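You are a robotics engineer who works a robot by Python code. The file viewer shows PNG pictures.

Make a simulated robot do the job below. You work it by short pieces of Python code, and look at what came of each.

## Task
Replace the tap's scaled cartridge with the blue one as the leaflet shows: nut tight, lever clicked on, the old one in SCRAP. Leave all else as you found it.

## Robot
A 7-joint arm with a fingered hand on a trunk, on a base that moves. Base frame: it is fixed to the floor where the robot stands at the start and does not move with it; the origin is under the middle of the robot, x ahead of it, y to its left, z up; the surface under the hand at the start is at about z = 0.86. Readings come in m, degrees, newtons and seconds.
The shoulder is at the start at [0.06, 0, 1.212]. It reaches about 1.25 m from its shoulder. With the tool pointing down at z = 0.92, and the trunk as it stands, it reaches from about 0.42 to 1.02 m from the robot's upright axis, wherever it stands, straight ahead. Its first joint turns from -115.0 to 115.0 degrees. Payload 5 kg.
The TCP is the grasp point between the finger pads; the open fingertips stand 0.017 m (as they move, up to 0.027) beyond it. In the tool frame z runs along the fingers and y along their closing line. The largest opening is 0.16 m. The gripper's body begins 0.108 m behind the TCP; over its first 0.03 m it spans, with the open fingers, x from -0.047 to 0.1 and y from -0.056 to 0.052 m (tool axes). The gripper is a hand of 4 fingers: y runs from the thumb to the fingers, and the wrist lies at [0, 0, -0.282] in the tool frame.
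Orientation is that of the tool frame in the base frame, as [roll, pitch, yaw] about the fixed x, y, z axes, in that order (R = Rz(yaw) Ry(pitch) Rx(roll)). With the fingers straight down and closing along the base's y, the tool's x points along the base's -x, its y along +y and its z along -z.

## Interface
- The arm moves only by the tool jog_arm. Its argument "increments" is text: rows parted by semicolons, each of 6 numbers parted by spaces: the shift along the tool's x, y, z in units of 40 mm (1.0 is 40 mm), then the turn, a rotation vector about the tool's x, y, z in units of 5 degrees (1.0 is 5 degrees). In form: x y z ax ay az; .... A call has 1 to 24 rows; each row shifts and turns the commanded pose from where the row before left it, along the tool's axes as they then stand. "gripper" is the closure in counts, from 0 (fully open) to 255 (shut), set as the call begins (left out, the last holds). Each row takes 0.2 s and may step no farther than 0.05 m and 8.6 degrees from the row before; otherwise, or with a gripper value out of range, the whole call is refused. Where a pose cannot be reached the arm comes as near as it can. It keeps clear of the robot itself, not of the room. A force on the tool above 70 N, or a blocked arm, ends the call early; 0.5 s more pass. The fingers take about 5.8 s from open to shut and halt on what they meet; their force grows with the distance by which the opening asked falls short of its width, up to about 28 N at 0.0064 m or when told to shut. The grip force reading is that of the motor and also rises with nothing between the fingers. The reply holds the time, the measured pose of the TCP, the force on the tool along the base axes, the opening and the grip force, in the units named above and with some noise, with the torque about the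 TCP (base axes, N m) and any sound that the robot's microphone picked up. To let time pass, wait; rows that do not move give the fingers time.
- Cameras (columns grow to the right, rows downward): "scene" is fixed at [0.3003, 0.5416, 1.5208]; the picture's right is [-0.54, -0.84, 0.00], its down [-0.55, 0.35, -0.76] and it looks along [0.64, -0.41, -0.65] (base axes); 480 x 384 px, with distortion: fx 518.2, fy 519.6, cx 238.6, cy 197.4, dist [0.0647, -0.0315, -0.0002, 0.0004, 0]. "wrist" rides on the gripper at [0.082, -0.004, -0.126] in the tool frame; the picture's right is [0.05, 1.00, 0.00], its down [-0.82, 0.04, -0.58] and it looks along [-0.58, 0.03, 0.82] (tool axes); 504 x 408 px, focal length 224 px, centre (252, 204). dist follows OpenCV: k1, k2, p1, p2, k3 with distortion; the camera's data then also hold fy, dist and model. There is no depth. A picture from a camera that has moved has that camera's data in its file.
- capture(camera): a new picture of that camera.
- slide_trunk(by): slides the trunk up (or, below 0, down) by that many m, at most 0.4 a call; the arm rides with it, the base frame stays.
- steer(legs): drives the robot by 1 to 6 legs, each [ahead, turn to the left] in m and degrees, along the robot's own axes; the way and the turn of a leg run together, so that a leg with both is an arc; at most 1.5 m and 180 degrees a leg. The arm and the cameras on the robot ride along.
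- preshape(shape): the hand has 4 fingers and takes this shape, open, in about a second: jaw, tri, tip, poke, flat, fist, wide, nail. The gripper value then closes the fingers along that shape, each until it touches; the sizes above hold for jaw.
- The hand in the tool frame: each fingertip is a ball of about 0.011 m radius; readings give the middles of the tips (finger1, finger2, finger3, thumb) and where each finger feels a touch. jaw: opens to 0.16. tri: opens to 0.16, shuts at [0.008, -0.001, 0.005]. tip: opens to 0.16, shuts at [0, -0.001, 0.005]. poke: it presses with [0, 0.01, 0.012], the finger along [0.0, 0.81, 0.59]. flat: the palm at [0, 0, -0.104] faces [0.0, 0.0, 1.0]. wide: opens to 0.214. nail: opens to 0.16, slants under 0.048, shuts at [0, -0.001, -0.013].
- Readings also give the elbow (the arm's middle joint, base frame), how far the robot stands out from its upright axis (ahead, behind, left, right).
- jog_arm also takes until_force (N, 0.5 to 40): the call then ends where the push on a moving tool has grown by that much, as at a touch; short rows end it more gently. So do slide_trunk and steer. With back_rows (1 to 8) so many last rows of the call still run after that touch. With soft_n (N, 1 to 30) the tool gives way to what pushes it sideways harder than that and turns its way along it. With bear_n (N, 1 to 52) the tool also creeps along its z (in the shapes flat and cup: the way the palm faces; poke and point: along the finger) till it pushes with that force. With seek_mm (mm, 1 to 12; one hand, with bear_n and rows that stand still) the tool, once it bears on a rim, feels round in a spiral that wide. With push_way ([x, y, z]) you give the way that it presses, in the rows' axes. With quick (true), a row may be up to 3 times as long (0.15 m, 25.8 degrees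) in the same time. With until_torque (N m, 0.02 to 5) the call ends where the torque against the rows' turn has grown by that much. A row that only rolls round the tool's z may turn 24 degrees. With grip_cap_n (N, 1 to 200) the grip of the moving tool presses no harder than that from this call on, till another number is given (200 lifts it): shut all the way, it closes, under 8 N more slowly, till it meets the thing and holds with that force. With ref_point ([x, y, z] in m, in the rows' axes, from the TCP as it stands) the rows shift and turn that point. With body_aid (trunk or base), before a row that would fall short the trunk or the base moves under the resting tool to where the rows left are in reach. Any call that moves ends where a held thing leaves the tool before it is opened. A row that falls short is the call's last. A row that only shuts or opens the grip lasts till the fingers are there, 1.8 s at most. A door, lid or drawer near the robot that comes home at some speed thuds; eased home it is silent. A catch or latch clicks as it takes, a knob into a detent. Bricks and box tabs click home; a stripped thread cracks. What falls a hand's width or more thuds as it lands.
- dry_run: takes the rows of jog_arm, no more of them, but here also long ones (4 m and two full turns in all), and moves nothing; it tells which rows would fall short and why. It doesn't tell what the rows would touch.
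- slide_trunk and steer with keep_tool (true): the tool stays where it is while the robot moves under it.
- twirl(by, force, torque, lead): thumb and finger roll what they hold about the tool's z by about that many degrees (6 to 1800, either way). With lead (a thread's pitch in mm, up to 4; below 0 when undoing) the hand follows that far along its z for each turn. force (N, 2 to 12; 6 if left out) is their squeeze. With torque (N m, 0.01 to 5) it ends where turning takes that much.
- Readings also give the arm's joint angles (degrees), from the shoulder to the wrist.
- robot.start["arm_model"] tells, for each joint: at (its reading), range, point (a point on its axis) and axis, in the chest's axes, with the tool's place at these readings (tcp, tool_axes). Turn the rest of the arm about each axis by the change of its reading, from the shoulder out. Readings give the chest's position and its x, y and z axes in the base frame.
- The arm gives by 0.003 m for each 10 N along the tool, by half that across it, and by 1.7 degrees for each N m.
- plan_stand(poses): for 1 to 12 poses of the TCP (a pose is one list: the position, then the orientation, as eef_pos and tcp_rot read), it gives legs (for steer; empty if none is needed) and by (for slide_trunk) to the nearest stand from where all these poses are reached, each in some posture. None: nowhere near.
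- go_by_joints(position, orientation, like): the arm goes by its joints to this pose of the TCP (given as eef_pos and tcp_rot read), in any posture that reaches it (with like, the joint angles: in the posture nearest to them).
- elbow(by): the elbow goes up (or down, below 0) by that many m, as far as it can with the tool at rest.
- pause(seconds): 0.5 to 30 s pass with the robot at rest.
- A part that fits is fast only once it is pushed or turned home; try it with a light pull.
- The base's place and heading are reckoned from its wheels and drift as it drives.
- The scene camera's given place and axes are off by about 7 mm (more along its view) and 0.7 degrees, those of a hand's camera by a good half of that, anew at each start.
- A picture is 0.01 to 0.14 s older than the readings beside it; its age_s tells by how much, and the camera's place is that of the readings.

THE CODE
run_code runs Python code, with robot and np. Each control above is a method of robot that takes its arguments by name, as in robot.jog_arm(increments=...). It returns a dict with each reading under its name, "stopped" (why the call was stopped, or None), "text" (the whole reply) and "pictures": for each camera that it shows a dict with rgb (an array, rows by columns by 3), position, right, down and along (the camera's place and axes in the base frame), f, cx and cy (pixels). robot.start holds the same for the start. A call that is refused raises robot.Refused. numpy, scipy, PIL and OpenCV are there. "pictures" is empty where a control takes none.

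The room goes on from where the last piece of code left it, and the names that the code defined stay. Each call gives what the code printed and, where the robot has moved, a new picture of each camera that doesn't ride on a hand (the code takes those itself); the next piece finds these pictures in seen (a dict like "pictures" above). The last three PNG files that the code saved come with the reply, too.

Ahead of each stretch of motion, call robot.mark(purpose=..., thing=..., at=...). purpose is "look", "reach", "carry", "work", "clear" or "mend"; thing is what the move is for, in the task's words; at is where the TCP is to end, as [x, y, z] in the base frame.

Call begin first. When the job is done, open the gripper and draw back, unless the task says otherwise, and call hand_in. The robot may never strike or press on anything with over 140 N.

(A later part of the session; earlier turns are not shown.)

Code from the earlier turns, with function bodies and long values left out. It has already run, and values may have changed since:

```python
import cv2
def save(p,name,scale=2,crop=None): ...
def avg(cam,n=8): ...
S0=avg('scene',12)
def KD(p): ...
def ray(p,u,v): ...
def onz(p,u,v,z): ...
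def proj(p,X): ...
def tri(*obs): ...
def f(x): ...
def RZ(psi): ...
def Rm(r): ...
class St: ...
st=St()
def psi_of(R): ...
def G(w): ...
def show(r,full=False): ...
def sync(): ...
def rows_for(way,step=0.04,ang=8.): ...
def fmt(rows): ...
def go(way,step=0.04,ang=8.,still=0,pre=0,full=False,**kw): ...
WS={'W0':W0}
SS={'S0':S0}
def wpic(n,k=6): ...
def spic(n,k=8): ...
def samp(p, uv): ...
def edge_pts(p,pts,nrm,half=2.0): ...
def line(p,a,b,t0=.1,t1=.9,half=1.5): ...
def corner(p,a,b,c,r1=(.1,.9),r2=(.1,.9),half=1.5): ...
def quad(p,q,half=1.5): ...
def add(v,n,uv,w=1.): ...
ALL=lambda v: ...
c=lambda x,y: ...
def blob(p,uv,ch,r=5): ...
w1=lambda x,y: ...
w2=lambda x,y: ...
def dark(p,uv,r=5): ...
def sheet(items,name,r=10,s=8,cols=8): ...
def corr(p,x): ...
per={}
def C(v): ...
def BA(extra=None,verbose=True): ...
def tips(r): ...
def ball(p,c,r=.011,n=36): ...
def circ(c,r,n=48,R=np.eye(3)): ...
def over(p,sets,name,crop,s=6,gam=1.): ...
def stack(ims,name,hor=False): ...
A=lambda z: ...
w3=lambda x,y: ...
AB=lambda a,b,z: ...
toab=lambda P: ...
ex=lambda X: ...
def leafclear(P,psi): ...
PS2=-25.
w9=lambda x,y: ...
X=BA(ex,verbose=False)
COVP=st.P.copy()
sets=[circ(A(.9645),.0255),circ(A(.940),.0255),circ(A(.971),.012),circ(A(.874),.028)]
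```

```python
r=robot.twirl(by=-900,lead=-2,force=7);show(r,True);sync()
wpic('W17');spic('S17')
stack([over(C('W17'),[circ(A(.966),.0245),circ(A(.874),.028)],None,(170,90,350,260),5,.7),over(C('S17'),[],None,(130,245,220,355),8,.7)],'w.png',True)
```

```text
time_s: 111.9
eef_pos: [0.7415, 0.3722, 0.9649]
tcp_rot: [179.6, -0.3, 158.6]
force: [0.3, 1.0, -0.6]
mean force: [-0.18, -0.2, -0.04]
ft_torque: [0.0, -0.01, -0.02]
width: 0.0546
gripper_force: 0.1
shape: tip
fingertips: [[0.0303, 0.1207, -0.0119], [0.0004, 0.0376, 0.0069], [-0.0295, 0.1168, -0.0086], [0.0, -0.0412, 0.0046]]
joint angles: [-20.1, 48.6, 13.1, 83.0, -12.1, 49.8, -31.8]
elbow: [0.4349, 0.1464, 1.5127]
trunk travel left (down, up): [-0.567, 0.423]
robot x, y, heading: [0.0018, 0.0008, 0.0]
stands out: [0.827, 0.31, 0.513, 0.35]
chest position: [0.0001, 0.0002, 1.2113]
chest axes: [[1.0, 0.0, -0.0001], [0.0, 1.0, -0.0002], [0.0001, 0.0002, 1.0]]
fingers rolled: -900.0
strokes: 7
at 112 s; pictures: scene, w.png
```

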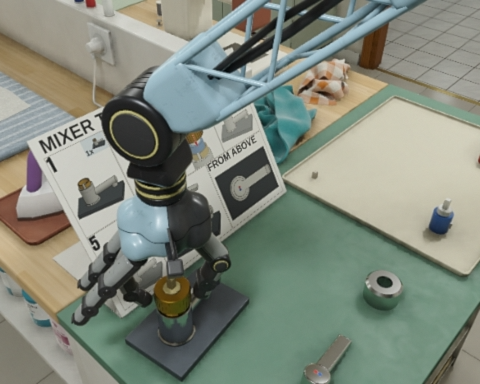

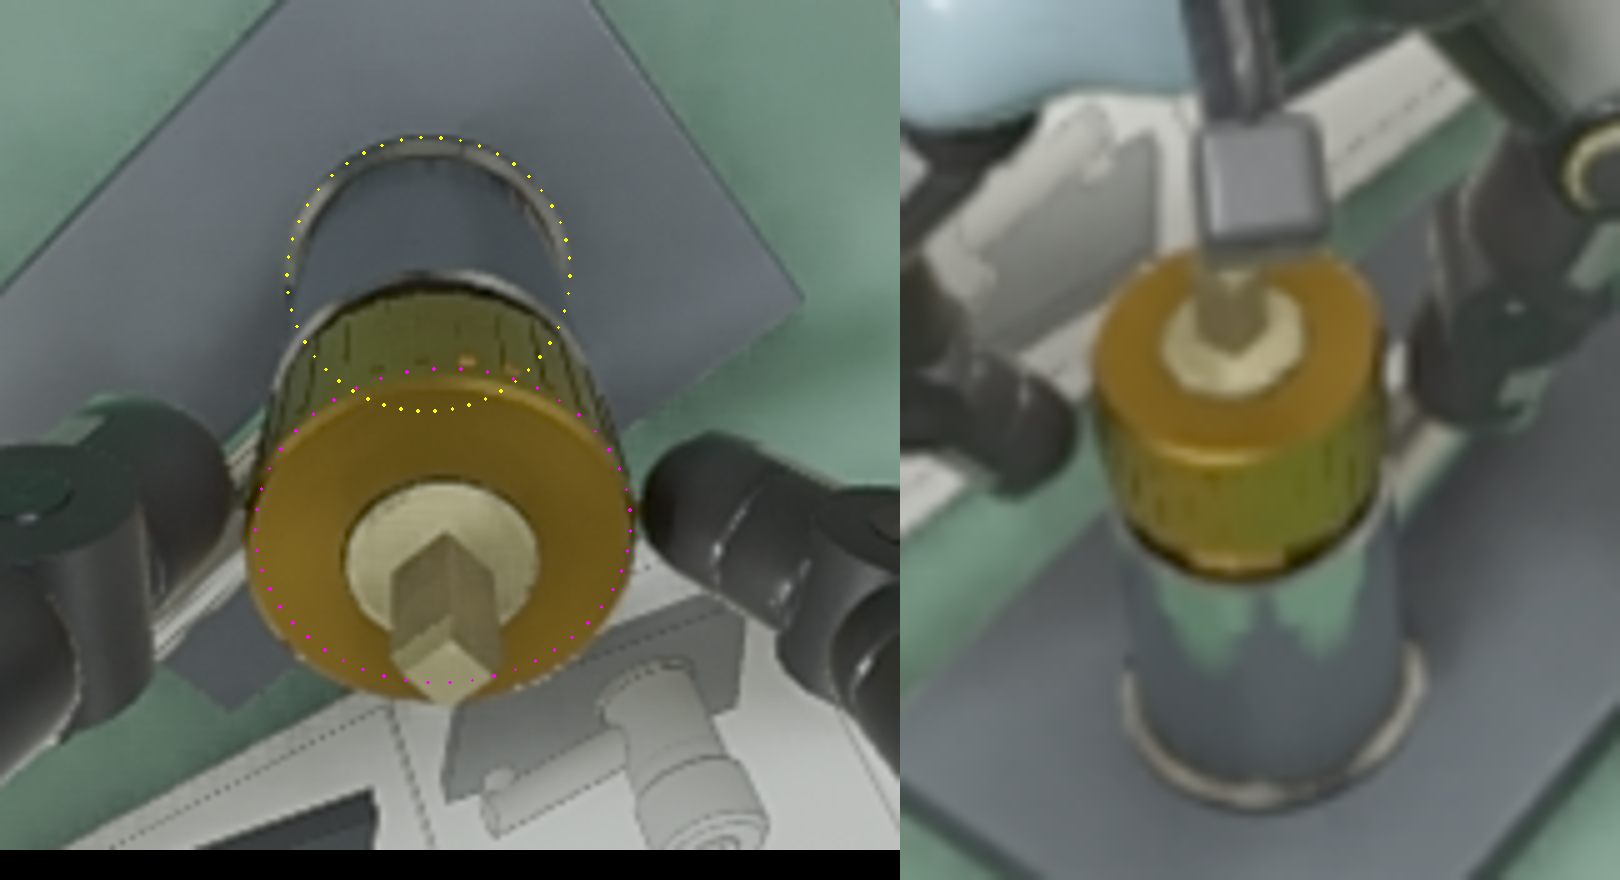

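```python
def shift(a,b,box):
    x0,y0,x1,y1=box;f=lambda p:p['rgb'][y0:y1,x0:x1].mean(2).astype(np.float32)
    M=np.eye(2,3,dtype=np.float32);cc,M=cv2.findTransformECC(f(a),f(b),M,cv2.MOTION_TRANSLATION);return np.round(M[:,2],2),round(cc,3)
print('leaflet',shift(S0,SS['S17'],(25,120,90,200)),'plate',shift(S0,SS['S17'],(120,325,240,380)))
r=robot.twirl(by=-1080,lead=-2,force=7);show(r,True);sync()
wpic('W18');spic('S18')
stack([over(C('W18'),[circ(A(.972),.0245),circ(A(.874),.028)],None,(170,90,350,260),5,.7),over(C('S18'),[],None,(130,245,220,355),8,.7)],'w.png',True)
```

```text
leaflet (array([-0.01, -0.  ], dtype=float32), 1.0) plate (array([-0.1 , -0.01], dtype=float32), 0.963)
time_s: 131.8
eef_pos: [0.7386, 0.3699, 0.9696]
tcp_rot: [179.5, 0.5, -51.2]
force: [-0.4, 0.3, -1.9]
ft_torque: [0.03, 0.02, -0.02]
width: 0.0458
gripper_force: 6.9
shape: tip
fingertips: [[0.03, 0.098, 0.004], [0.0004, 0.0317, 0.0064], [-0.0298, 0.0973, 0.0045], [0.0007, -0.0356, 0.0044]]
touch: [-, [0.0013, 0.0241, 0.0063], -, [-0.0011, -0.0261, 0.0042]]
joint angles: [-1.4, 56.7, 45.6, 82.7, -43.4, 59.6, -162.3]
elbow: [0.4926, 0.042, 1.4605]
trunk travel left (down, up): [-0.567, 0.423]
robot x, y, heading: [0.0018, 0.0008, 0.0]
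stands out: [0.821, 0.31, 0.437, 0.35]
chest position: [0.0002, 0.0002, 1.2113]
chest axes: [[1.0, 0.0, -0.0002], [0.0, 1.0, -0.0002], [0.0002, 0.0002, 1.0]]
fingers rolled: -330.0
strokes: 3
stopped: it has come off its thread and is still held
at 132 s; pictures: scene, w.png
```

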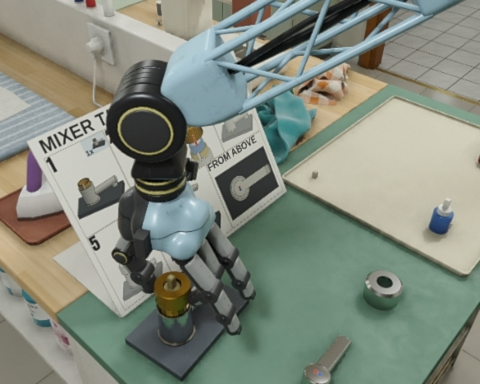

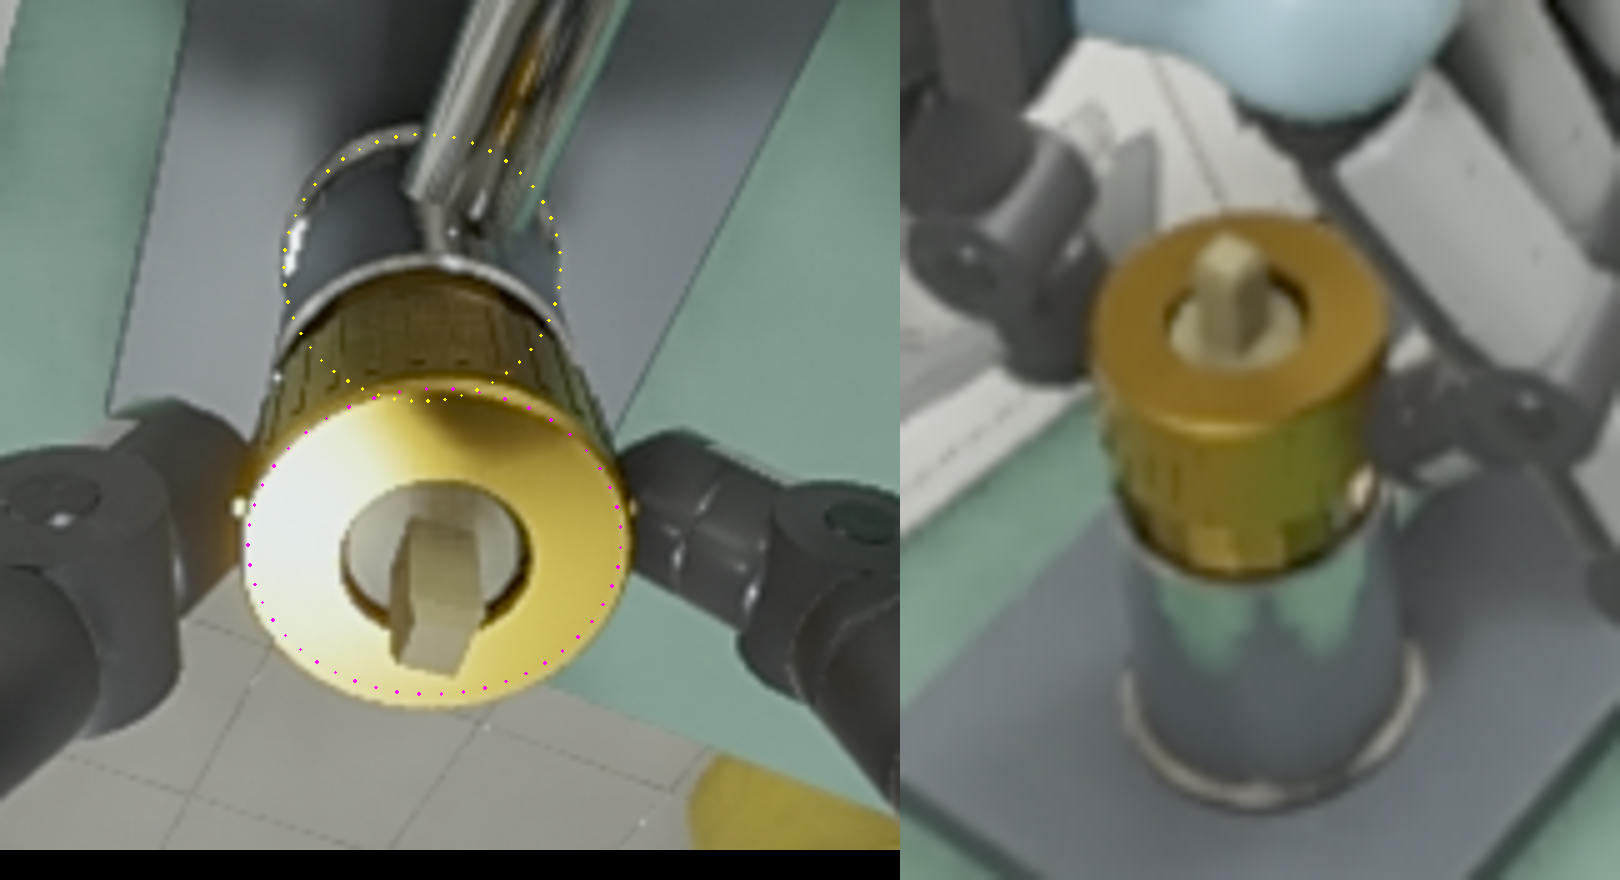

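```python
NUTOFF=dict(P=st.P.copy(),R=st.R.copy())
NP=np.array([.755,.07,0])
robot.mark(purpose='carry',thing='nut',at=[.755,.07,.88])
P=st.P.copy()
go([(P+[0,0,.02],None,.007),(P+[0,0,.058],None,.013)],until_force=8,gripper=255,grip_cap_n=14)
wpic('W19');spic('S19')
stack([over(C('W19'),[],None,(170,70,350,260),5,.7),over(C('S19'),[],None,(130,225,220,355),8,.7)],'w.png',True)
if not st.r['stopped']:
    go([([.742,.33,1.035],110),([.748,.21,1.02],50),([.754,.10,.96],-5),(NP+[0,0,.92],PS2),(NP+[0,0,.893],PS2,.02)],ang=8.4)
    go([(NP+[0,0,.876],PS2,.002)],until_force=3)
    wpic('W20');spic('S20')
    stack([over(C('W20'),[],None,(170,100,350,260),5,.7),over(C('S20'),[],None,(135,255,215,355),10,.7)],'w2.png',True)
```

```text
time_s: 134.7 | eef_pos: [0.7396, 0.3706, 1.0269] | tcp_rot: [179.5, 0.5, -51.2] | force: [-0.3, 0.1, -1.4] | ft_torque: [-0.03, -0.02, 0.0] | width: 0.0447 | gripper_force: 13.5 | fingertips: [[0.0294, 0.0974, 0.004], [0.0005, 0.0313, 0.0061], [-0.03, 0.0949, 0.004], [0.0007, -0.0356, 0.0044]] | touch: [-, [0.0006, 0.0246, 0.0049], -, [-0.0012, -0.0266, 0.0042]] | joint angles: [-0.5, 53.3, 47.6, 81.8, -40.9, 63.6, -163.8] | joints allow a turn about the tool's z of: [360.0, -20.0] | psi 128.8 | stopped None
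  err mm [ 1.   0.7 -0.7]
time_s: 139.8 | eef_pos: [0.7558, 0.0684, 0.8933] | tcp_rot: [-179.8, 0.0, 155.2] | force: [0.1, 0.0, -0.7] | ft_torque: [-0.01, -0.02, 0.01] | width: 0.0447 | gripper_force: 14.0 | fingertips: [[0.0294, 0.0974, 0.004], [0.0005, 0.0313, 0.0061], [-0.03, 0.0949, 0.004], [0.0007, -0.0356, 0.0044]] | touch: [-, [0.0019, 0.0241, 0.0063], -, [-0.0009, -0.0253, 0.0044]] | joint angles: [1.4, 47.3, 9.9, 97.0, -12.4, 36.8, -49.9] | joints allow a turn about the tool's z of: [280.0, -160.0] | psi -24.8 | stopped None
  err mm [ 0.8 -1.6  0.3]
time_s: 142.2 | eef_pos: [0.7577, 0.0704, 0.8785] | tcp_rot: [-179.8, 0.0, 155.2] | force: [1.3, 0.9, -0.4] | ft_torque: [0.01, 0.01, 0.02] | width: 0.0442 | gripper_force: 14.4 | fingertips: [[0.0294, 0.0974, 0.004], [0.0005, 0.0313, 0.0061], [-0.03, 0.0949, 0.004], [0.0007, -0.0356, 0.0044]] | touch: [-, [0.0013, 0.0231, 0.0062], -, [-0.0006, -0.0262, 0.0042]] | joint angles: [1.2, 48.6, 9.7, 96.8, -12.6, 35.7, -49.6] | joints allow a turn about the tool's z of: [280.0, -160.0] | stopped in row 9: the force on the tool changed by as much as was asked; the commanded pose now lies on the row's line, as far along as the tool got | psi -24.8 | stopped stopped in row 9: the force on the tool changed by as much as was asked; the commanded pose now lies on the row's line, as far along as the tool got
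at 142 s; pictures: scene, w.png, w2.png
```

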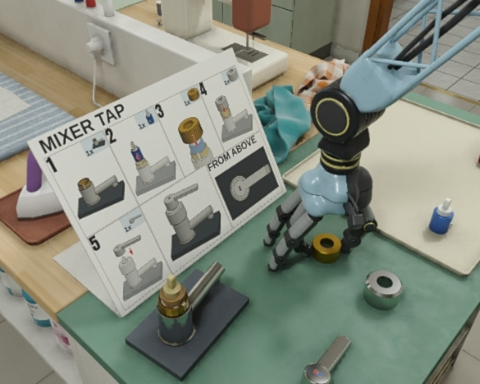

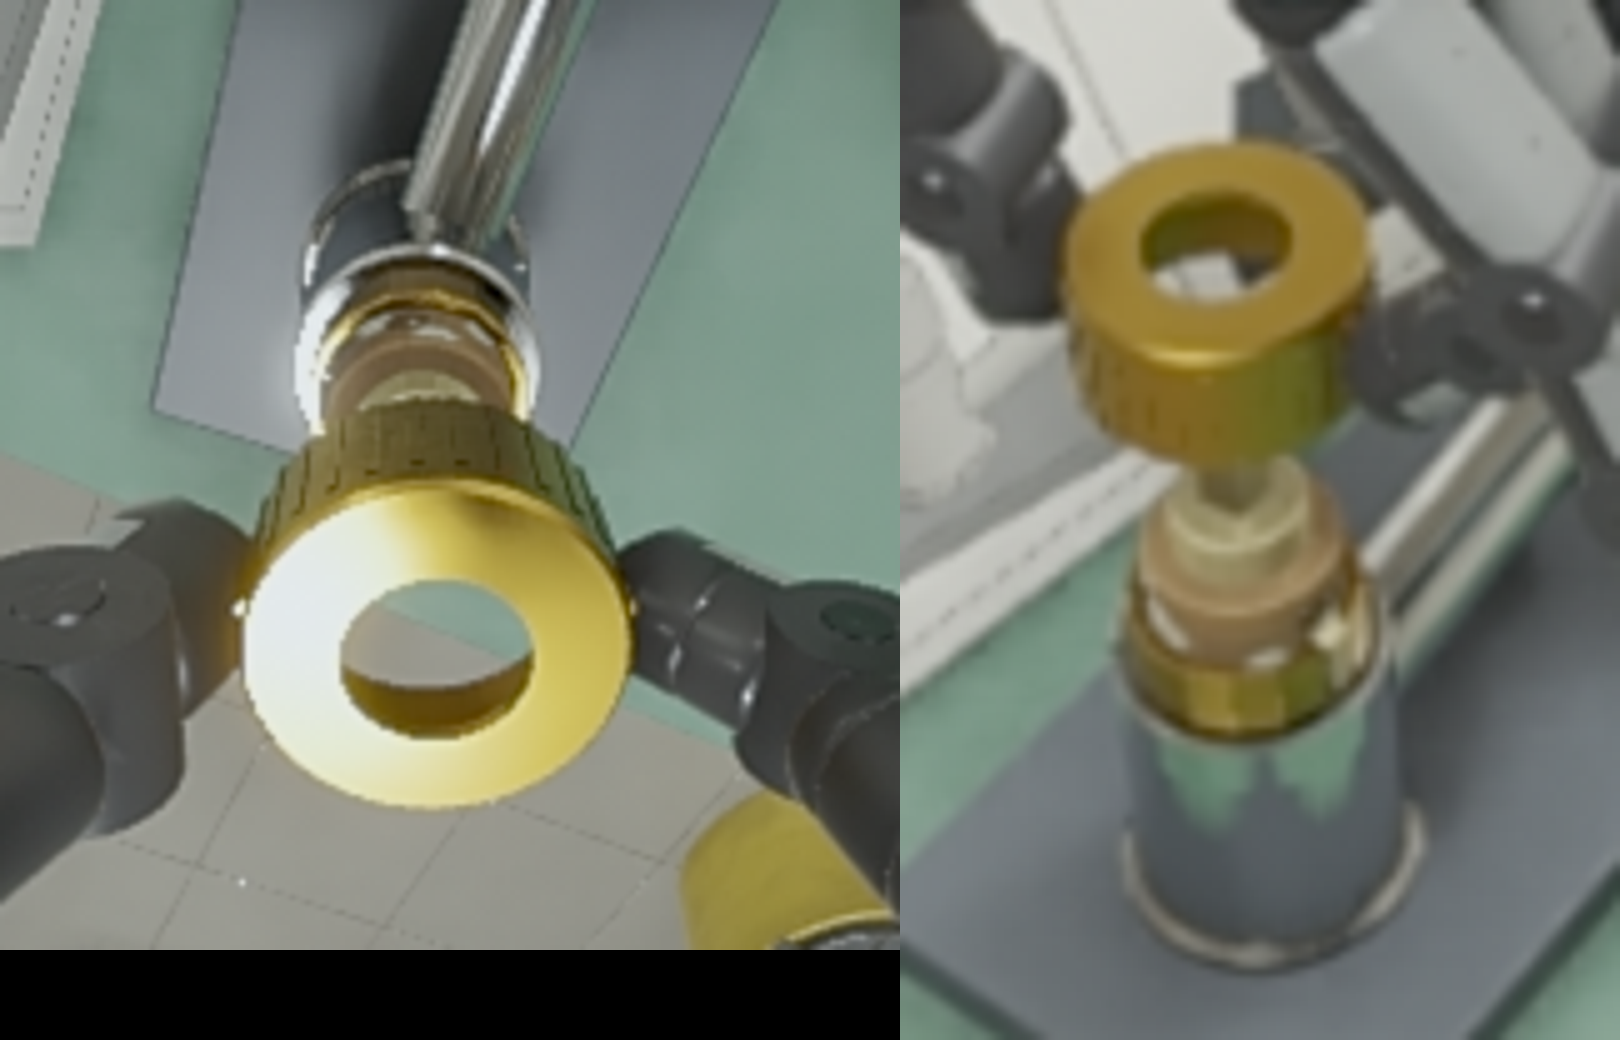

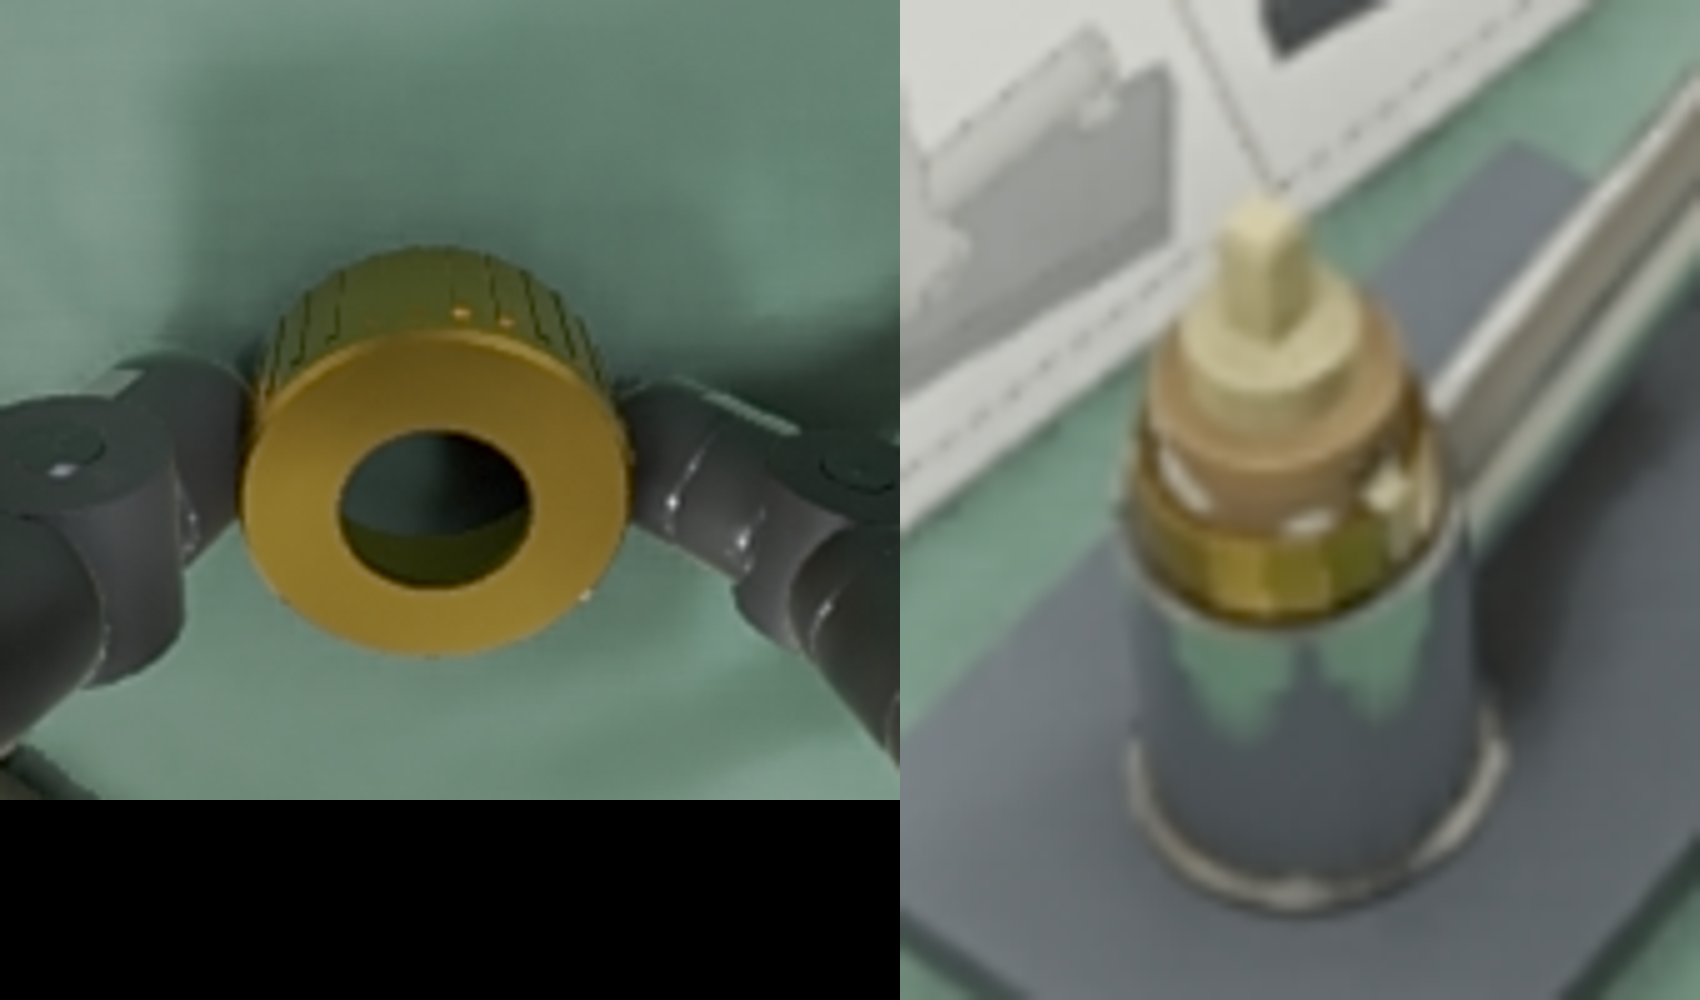

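```python
NUTP=st.P.copy()
add('W18','stem',(170+428/5,90+651/5),.6);add('W18','Pa',(170+105/5,90+413/5),.4);add('W19','Pa',(170+151/5,70+409/5),.6);add('W19','LBL',(170+36/5,70+246/5),.6)
X=BA(ex,verbose=False);print({k:np.round(v*1000,1).tolist() for k,v in per.items()})
items=[(v,n,proj(C(v),X[n])[0]) for v in('W18','W19') for n in('Pa','Pb','Pc','Pd','LBL','K','stem','R0')]
sheet(items,'c.png')
B,res=tri((C('S0'),410+462/12,180+235/12),(C('W0'),140+26.3,110+45.5));print(B,res)
AX=X['stem'][:2]
def cart(c,zt): return [circ([*c,zt-.031],.0175),circ([*c,zt-.021],.012),circ([*c,zt-.076],.0175)]
sets=cart(AX,.993)[:2]+[circ(A(.950),.0215),circ(A(.938),.025)]
stack([over(C('S20'),sets,None,(145,268,205,325),12,.7),over(C('S20'),cart(B[:2],B[2]),None,(420,190,465,245),12,.7),over(C('W0'),cart(B[:2],B[2]),None,(155,115,200,170),12,.7)],'w.png',True)
```

```text
{'W': array([-0.0043, -0.0014,  0.0015, -0.0035, -0.001 , -0.0002]), 'S': array([ 0.0008, -0.0033, -0.0141,  0.0096, -0.0025, -0.008 ])} 
sd [0.0004 0.0012 0.0012 0.0027 0.0019 0.0019 0.0024 0.0033 0.0028 0.0035
 0.0028 0.0029]
K [0.8605 0.3173 0.8838] [0.0007 0.0005 0.0015]
LBL [0.8146 0.43   0.861 ] [0.0006 0.0005 0.0009]
LBR [0.9306 0.0253 0.8612] [0.001  0.001  0.0013]
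Pa [0.7696 0.4425 0.8703] [0.0004 0.0005 0.0013]
Pb [0.6692 0.4    0.8704] [0.0005 0.0005 0.0014]
Pc [0.7349 0.2446 0.8703] [0.0005 0.0005 0.0013]
Pd [0.8352 0.2865 0.8702] [0.0006 0.0005 0.0013]
R0 [0.8978 0.1751 0.878 ] [0.0007 0.0008 0.0014]
R1 [0.9356 0.0435 0.8782] [0.001  0.001  0.0015]
R2 [0.9781 0.0556 0.955 ] [0.001  0.001  0.0014]
R3 [0.9405 0.1869 0.9553] [0.0008 0.0009 0.0014]
blue [0.7375 0.3695 1.0028] [0.0004 0.0005 0.0015]
lred [0.933  0.1384 0.9193] [0.001  0.0009 0.0015]
red [0.7434 0.3721 1.0028] [0.0004 0.0005 0.0015]
small [ 0.9382 -0.0524  0.8636] [0.0016 0.0016 0.002 ]
stem [0.7406 0.3712 0.9921] [0.0003 0.0003 0.0015]
tip [0.7774 0.2836 0.9991] [0.0007 0.0005 0.0016]
{'W0': [-0.0, -0.0, -0.0, 0.1, -0.0, 0.0], 'W1': [0.1, 0.0, -0.1, 0.1, 0.7, -0.0], 'W2': [-0.0, 0.1, 0.5, -0.6, -0.3, 0.5], 'W3': [0.2, -0.7, -0.0, 1.3, 0.5, -0.2], 'W10': [-0.3, 0.3, -0.0, -0.9, -0.5, 0.0], 'W9': [-0.1, -0.1, -0.1, 0.3, -0.4, -0.2], 'W18': [0.0, 0.1, 0.0, -0.2, 0.0, -0.0], 'W19': [-0.0, -0.0, -0.0, 0.0, -0.0, -0.0]}
[ 0.6949 -0.1501  0.9314] [array([-0.5087, -0.4002]), array([-0.2376, -0.7433])]
at 142 s; pictures: c.png, w.png
```

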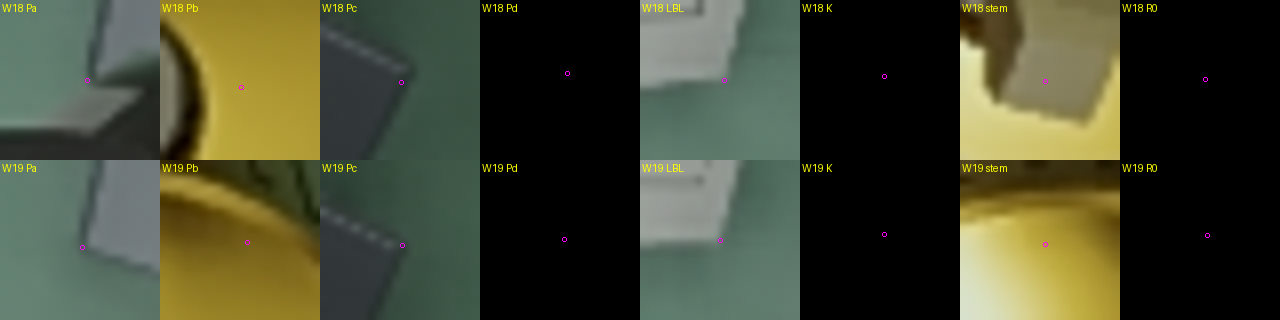

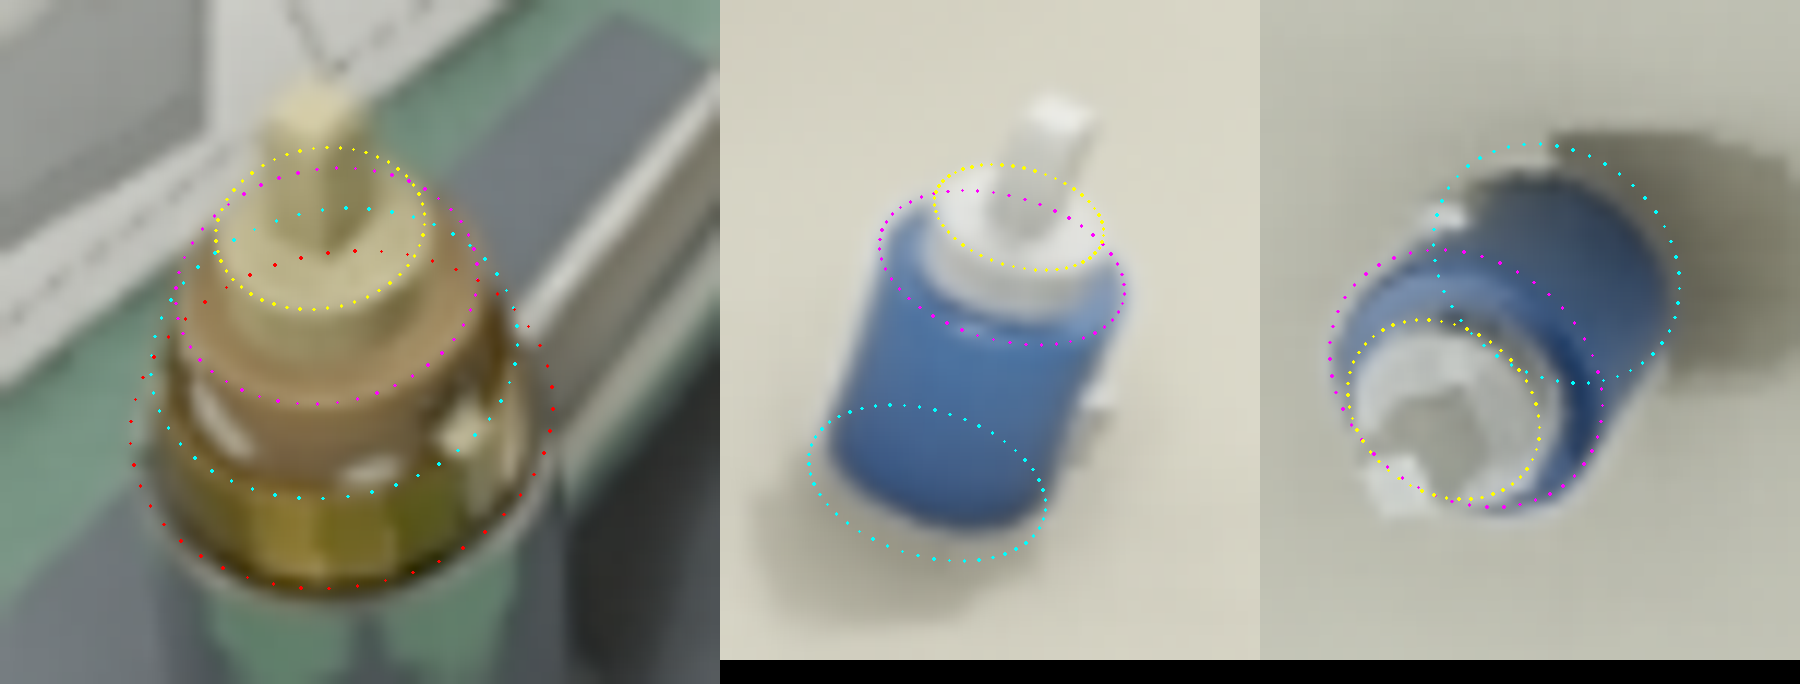

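```python
PS3=22.8
robot.mark(purpose='clear',thing='nut',at=(NUTP+[0,0,.045]).tolist())
go([(NUTP+[0,0,.0015],PS2)],gripper=G(.068),still=3)
wpic('W21')
robot.mark(purpose='reach',thing='scaled cartridge',at=A(.9635).tolist())
go([(NUTP+[0,0,.045],PS2,.025),([.752,.15,.985],-8),([.745,.29,1.03],12),(A(1.02),PS3),(A(.975),PS3,.02)],still=1)
wpic('W22');spic('S22')
sets=cart(AX,.993)[:2]+[circ(A(.950),.0215),circ(A(.938),.025)]+[ball(C('W22'),t) for t in tips(st.r)[[1,3]]]
over(C('W22'),sets,'w.png',(180,100,340,240),9,.7);
```

```text
time_s: 143.5 | eef_pos: [0.757, 0.0714, 0.8805] | tcp_rot: [179.8, 0.1, 154.9] | force: [-0.3, 0.4, 0.6] | mean force: [0.07, -0.12, 0.04] | ft_torque: [0.0, 0.03, 0.01] | width: 0.0666 | gripper_force: 0.0 | fingertips: [[0.0296, 0.1124, -0.0054], [0.0001, 0.0442, 0.0075], [-0.0295, 0.1145, -0.0077], [-0.0001, -0.0463, 0.0032]] | joint angles: [1.4, 48.4, 9.8, 97.0, -12.4, 35.5, -49.6] | joints allow a turn about the tool's z of: [280.0, -160.0] | psi -25.1 | stopped None
  err mm [-0.7  1.   0.5]
time_s: 147.2 | eef_pos: [0.7401, 0.3727, 0.9774] | tcp_rot: [179.9, 0.0, -157.4] | force: [0.0, -0.4, -0.6] | ft_torque: [-0.02, 0.04, -0.01] | width: 0.0676 | gripper_force: 0.0 | fingertips: [[0.0296, 0.1217, -0.013], [0.0001, 0.0442, 0.0075], [-0.0299, 0.1248, -0.0143], [-0.0001, -0.0463, 0.0032]] | joint angles: [-14.2, 49.0, 23.1, 83.3, -22.0, 52.0, -69.0] | joints allow a turn about the tool's z of: [290.0, -120.0] | psi 22.6 | stopped None
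  err mm [-0.5185  1.4778  2.4   ]
at 147 s; pictures: scene, w.png
```

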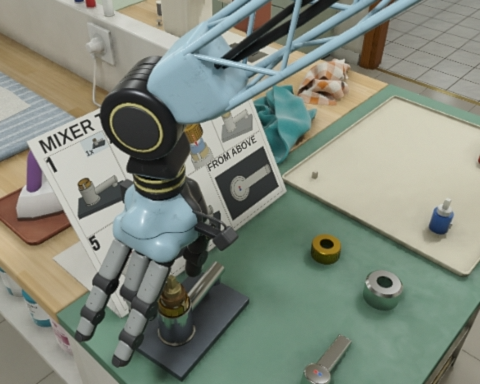

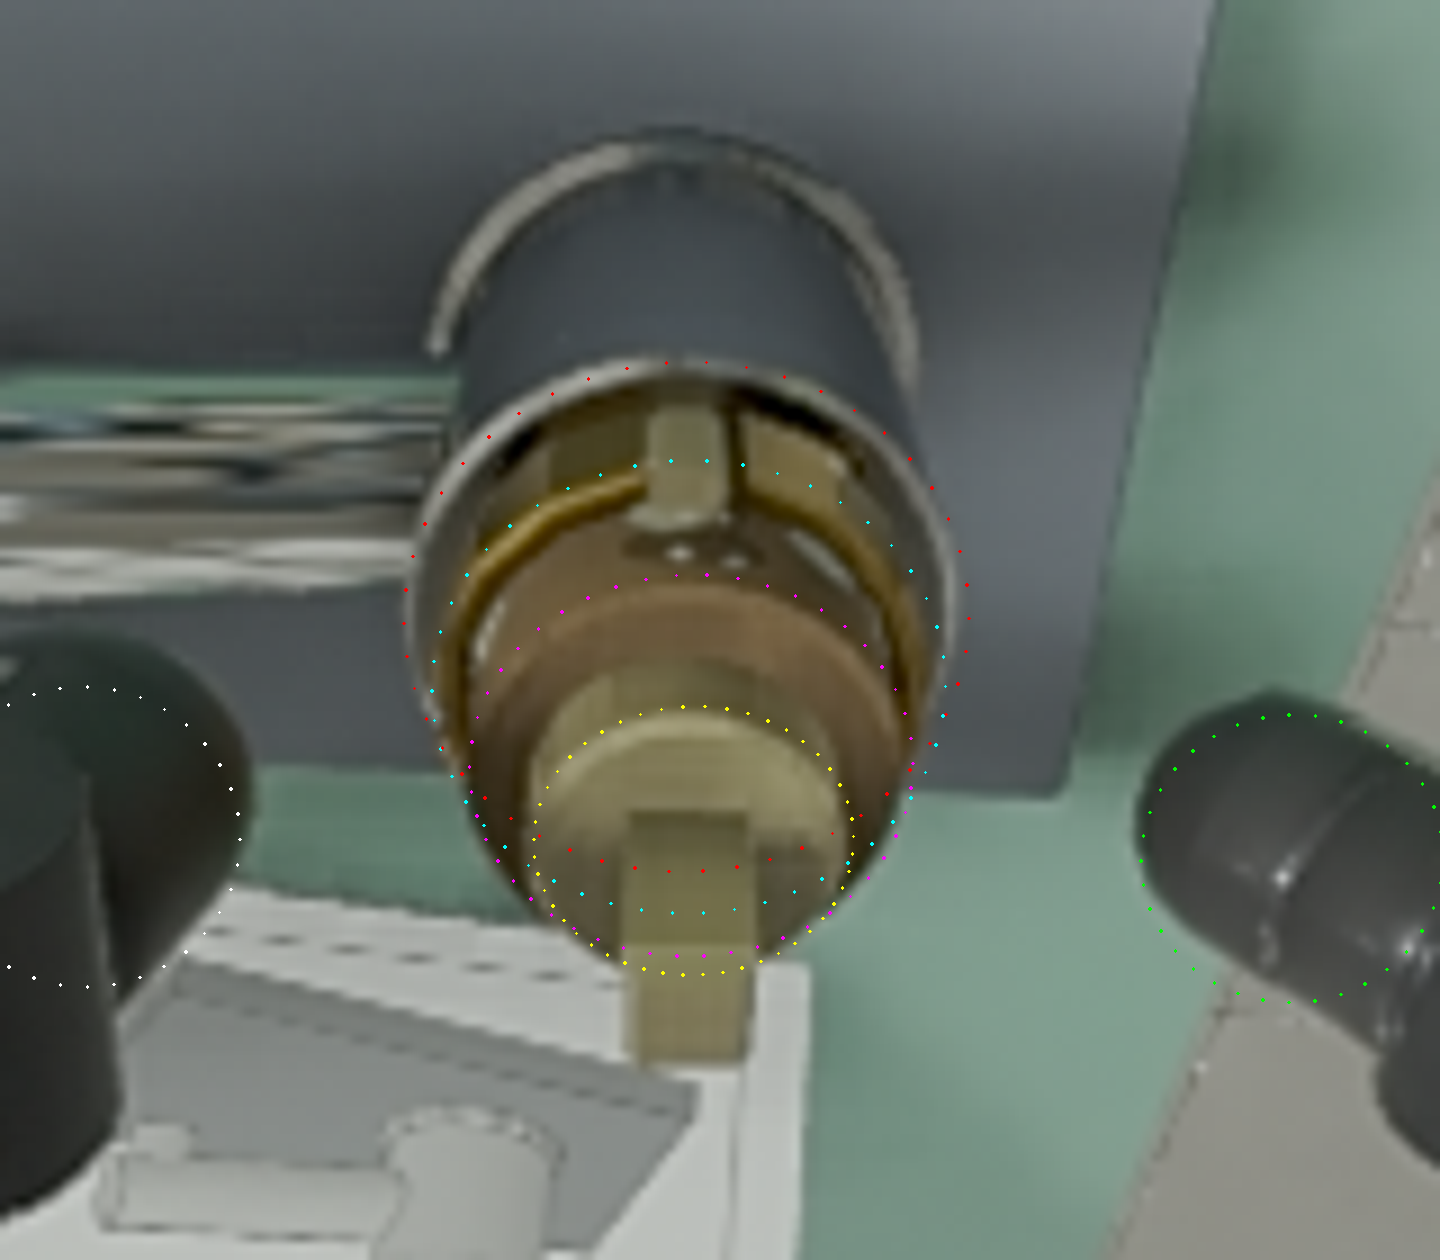

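```python
st.P=st.P+[-.0004,.0012,.0016]
go([(A(.9635),PS3,.007)],gripper=255,grip_cap_n=24,still=9)
wpic('W23');spic('S23')
sets=cart(AX,.993)[:2]+[circ(A(.950),.0215),circ(A(.938),.025)]+[ball(C('W23'),t) for t in tips(st.r)[[1,3]]]
over(C('W23'),sets,'w.png',(180,110,340,250),8,.7);
```

```text
time_s: 149.5 | eef_pos: [0.7402, 0.3699, 0.9639] | tcp_rot: [179.8, 0.0, -157.4] | force: [-1.0, 0.2, 0.8] | mean force: [0.05, 0.12, 0.47] | ft_torque: [0.03, 0.02, 0.01] | width: 0.0329 | gripper_force: 5.2 | fingertips: [[0.0305, 0.1165, -0.0067], [0.0002, 0.0278, 0.006], [-0.0299, 0.1168, -0.0093], [-0.0002, -0.0267, 0.0041]] | touch: [-, [-0.0002, 0.0212, 0.0107], -, [-0.0003, -0.0182, 0.0089]] | joint angles: [-14.2, 49.9, 22.8, 83.3, -22.3, 51.1, -69.0] | joints allow a turn about the tool's z of: [290.0, -120.0] | psi 22.6 | stopped None
  err mm [-0.4185 -1.3222  0.4   ]
at 150 s; pictures: scene, w.png
```

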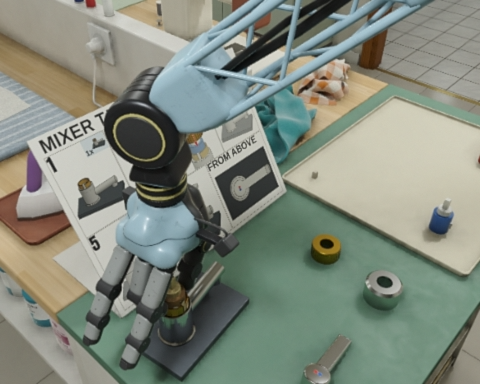

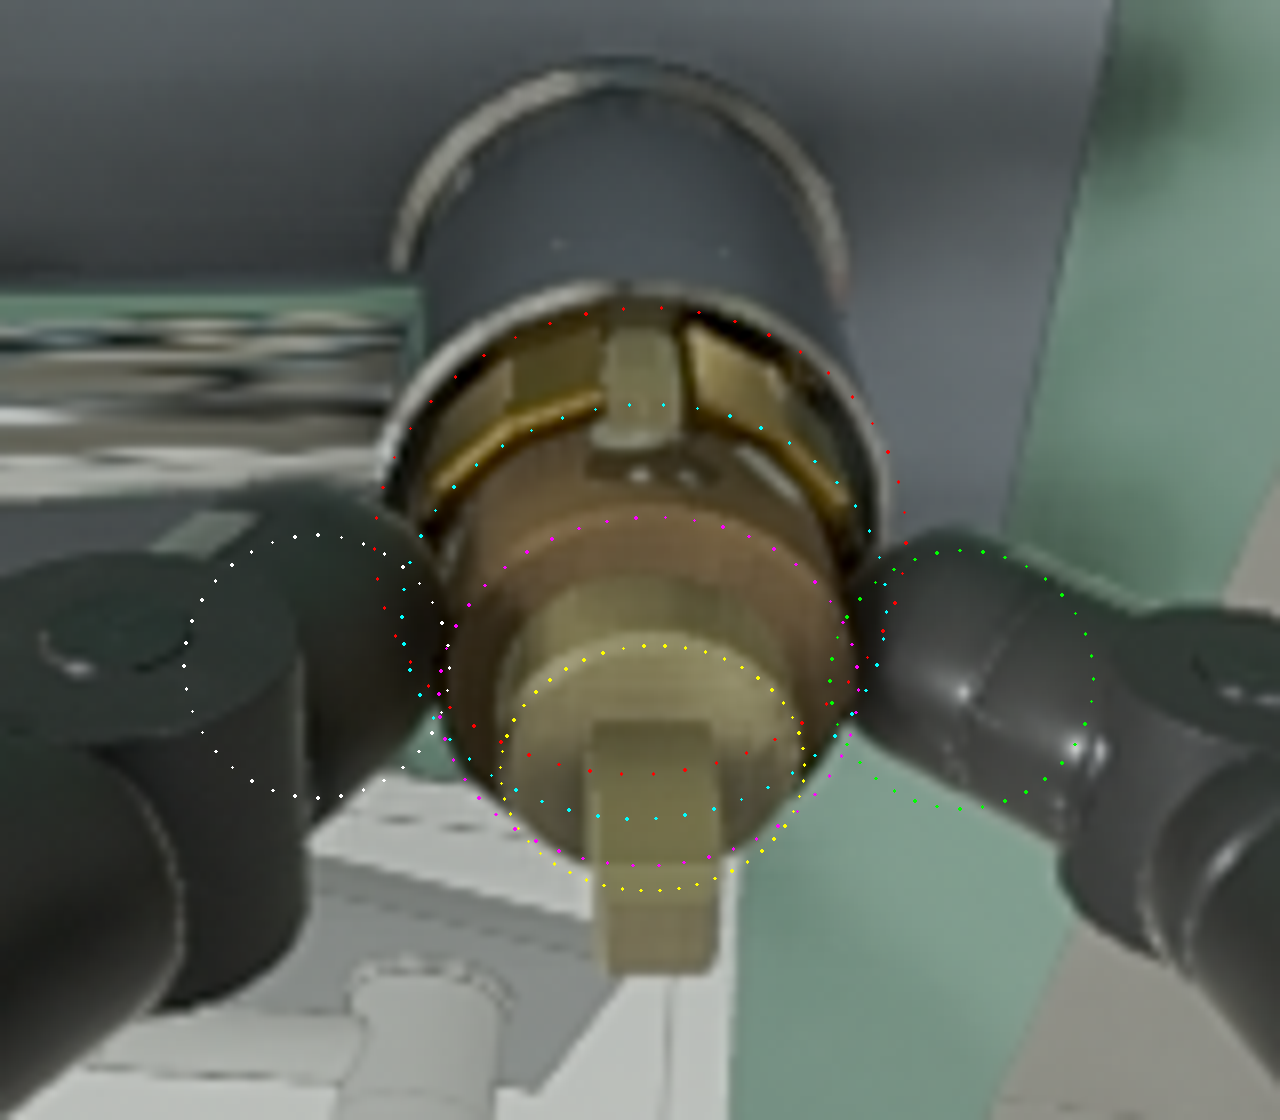

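```python
robot.mark(purpose='work',thing='scaled cartridge',at=A(1.01).tolist())
go([(A(.965),PS3)],gripper=255,still=3)
wpic('W24')
over(C('W24'),[],'w.png',(180,110,340,250),7,.7);
```

```text
time_s: 150.8 | eef_pos: [0.7412, 0.3705, 0.9648] | tcp_rot: [179.8, 0.0, -157.4] | force: [0.4, 0.1, -0.2] | mean force: [-0.18, 0.16, 0.25] | ft_torque: [0.02, -0.02, -0.01] | width: 0.0314 | gripper_force: 12.3 | fingertips: [[0.0305, 0.1167, -0.0076], [-0.0004, 0.0268, 0.0055], [-0.0297, 0.1098, -0.0035], [-0.0003, -0.0259, 0.0043]] | touch: [-, [-0.0007, 0.019, 0.0059], -, [-0.0013, -0.0158, 0.0039]] | joint angles: [-14.2, 49.9, 22.8, 83.3, -22.3, 51.2, -69.0] | joints allow a turn about the tool's z of: [290.0, -120.0] | psi 22.6 | stopped None
  err mm [ 0.5815 -0.7222 -0.2   ]
at 151 s; pictures: scene, w.png
```

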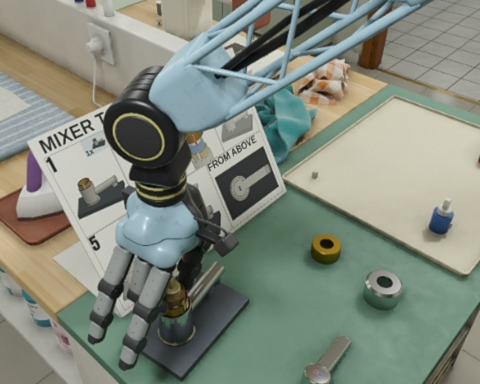

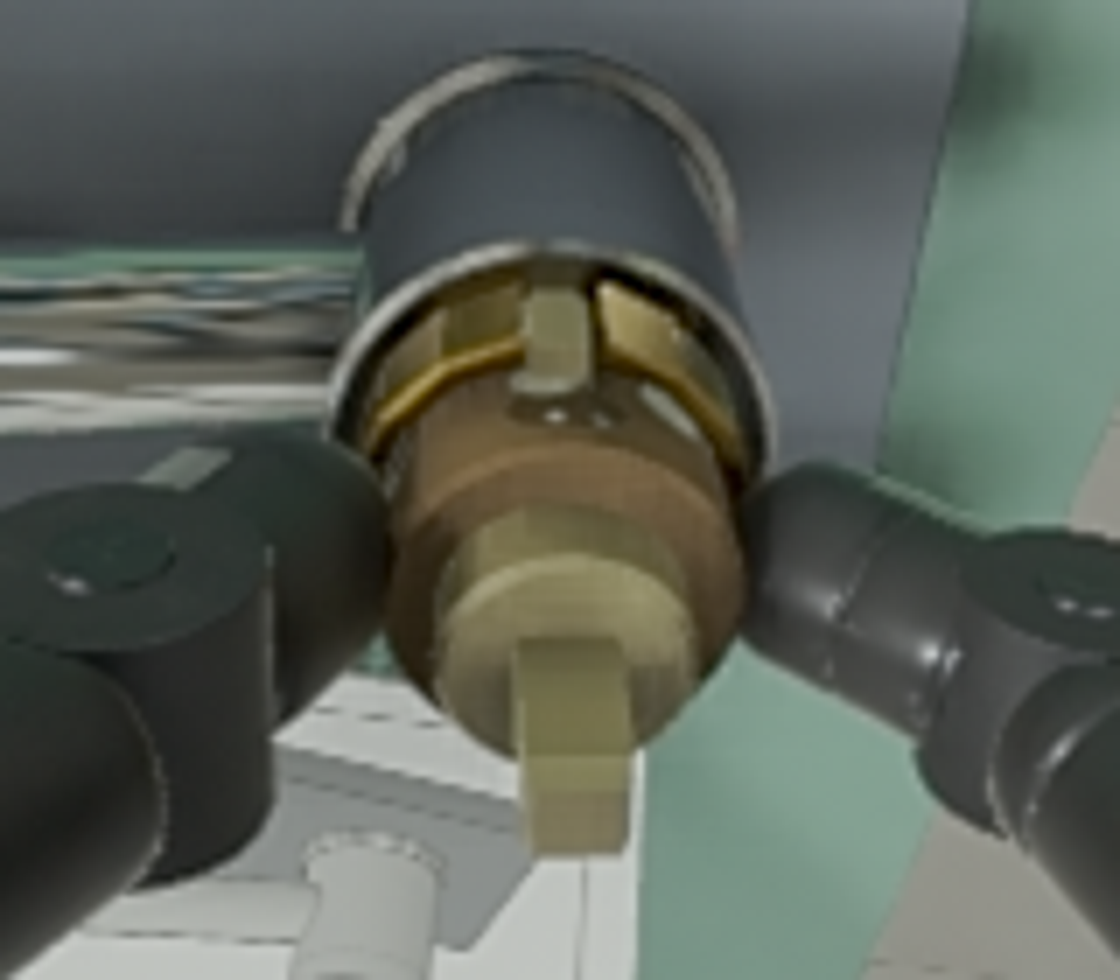

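```python
OLD0=dict(P=st.P.copy(),r=st.r)
go([(A(.973),PS3,.004),(A(1.008),PS3,.009)],until_force=25,pre=2,still=1)
wpic('W25');spic('S25')
stack([over(C('W25'),[circ(A(.950),.0205),circ(A(.938),.025)],None,(180,100,340,250),7,.7),over(C('S25'),[],None,(130,235,230,355),6,.7)],'w.png',True)
```

```text
time_s: 153.5 | eef_pos: [0.7409, 0.3703, 1.0073] | tcp_rot: [179.9, 0.0, -157.4] | force: [0.0, -0.7, -0.8] | ft_torque: [-0.03, 0.01, 0.01] | width: 0.0303 | gripper_force: 23.4 | fingertips: [[0.0303, 0.0953, 0.0032], [-0.0001, 0.0257, 0.0056], [-0.0289, 0.0946, 0.0037], [0.0002, -0.0258, 0.0029]] | touch: [-, [0.0, 0.0192, 0.0064], -, [-0.001, -0.0164, 0.0039]] | joint angles: [-13.5, 47.0, 23.8, 83.0, -21.2, 54.4, -69.7] | joints allow a turn about the tool's z of: [290.0, -120.0] | psi 22.6 | stopped None
  err mm [ 0.2815 -0.9222 -0.7   ]
at 154 s; pictures: scene, w.png
```

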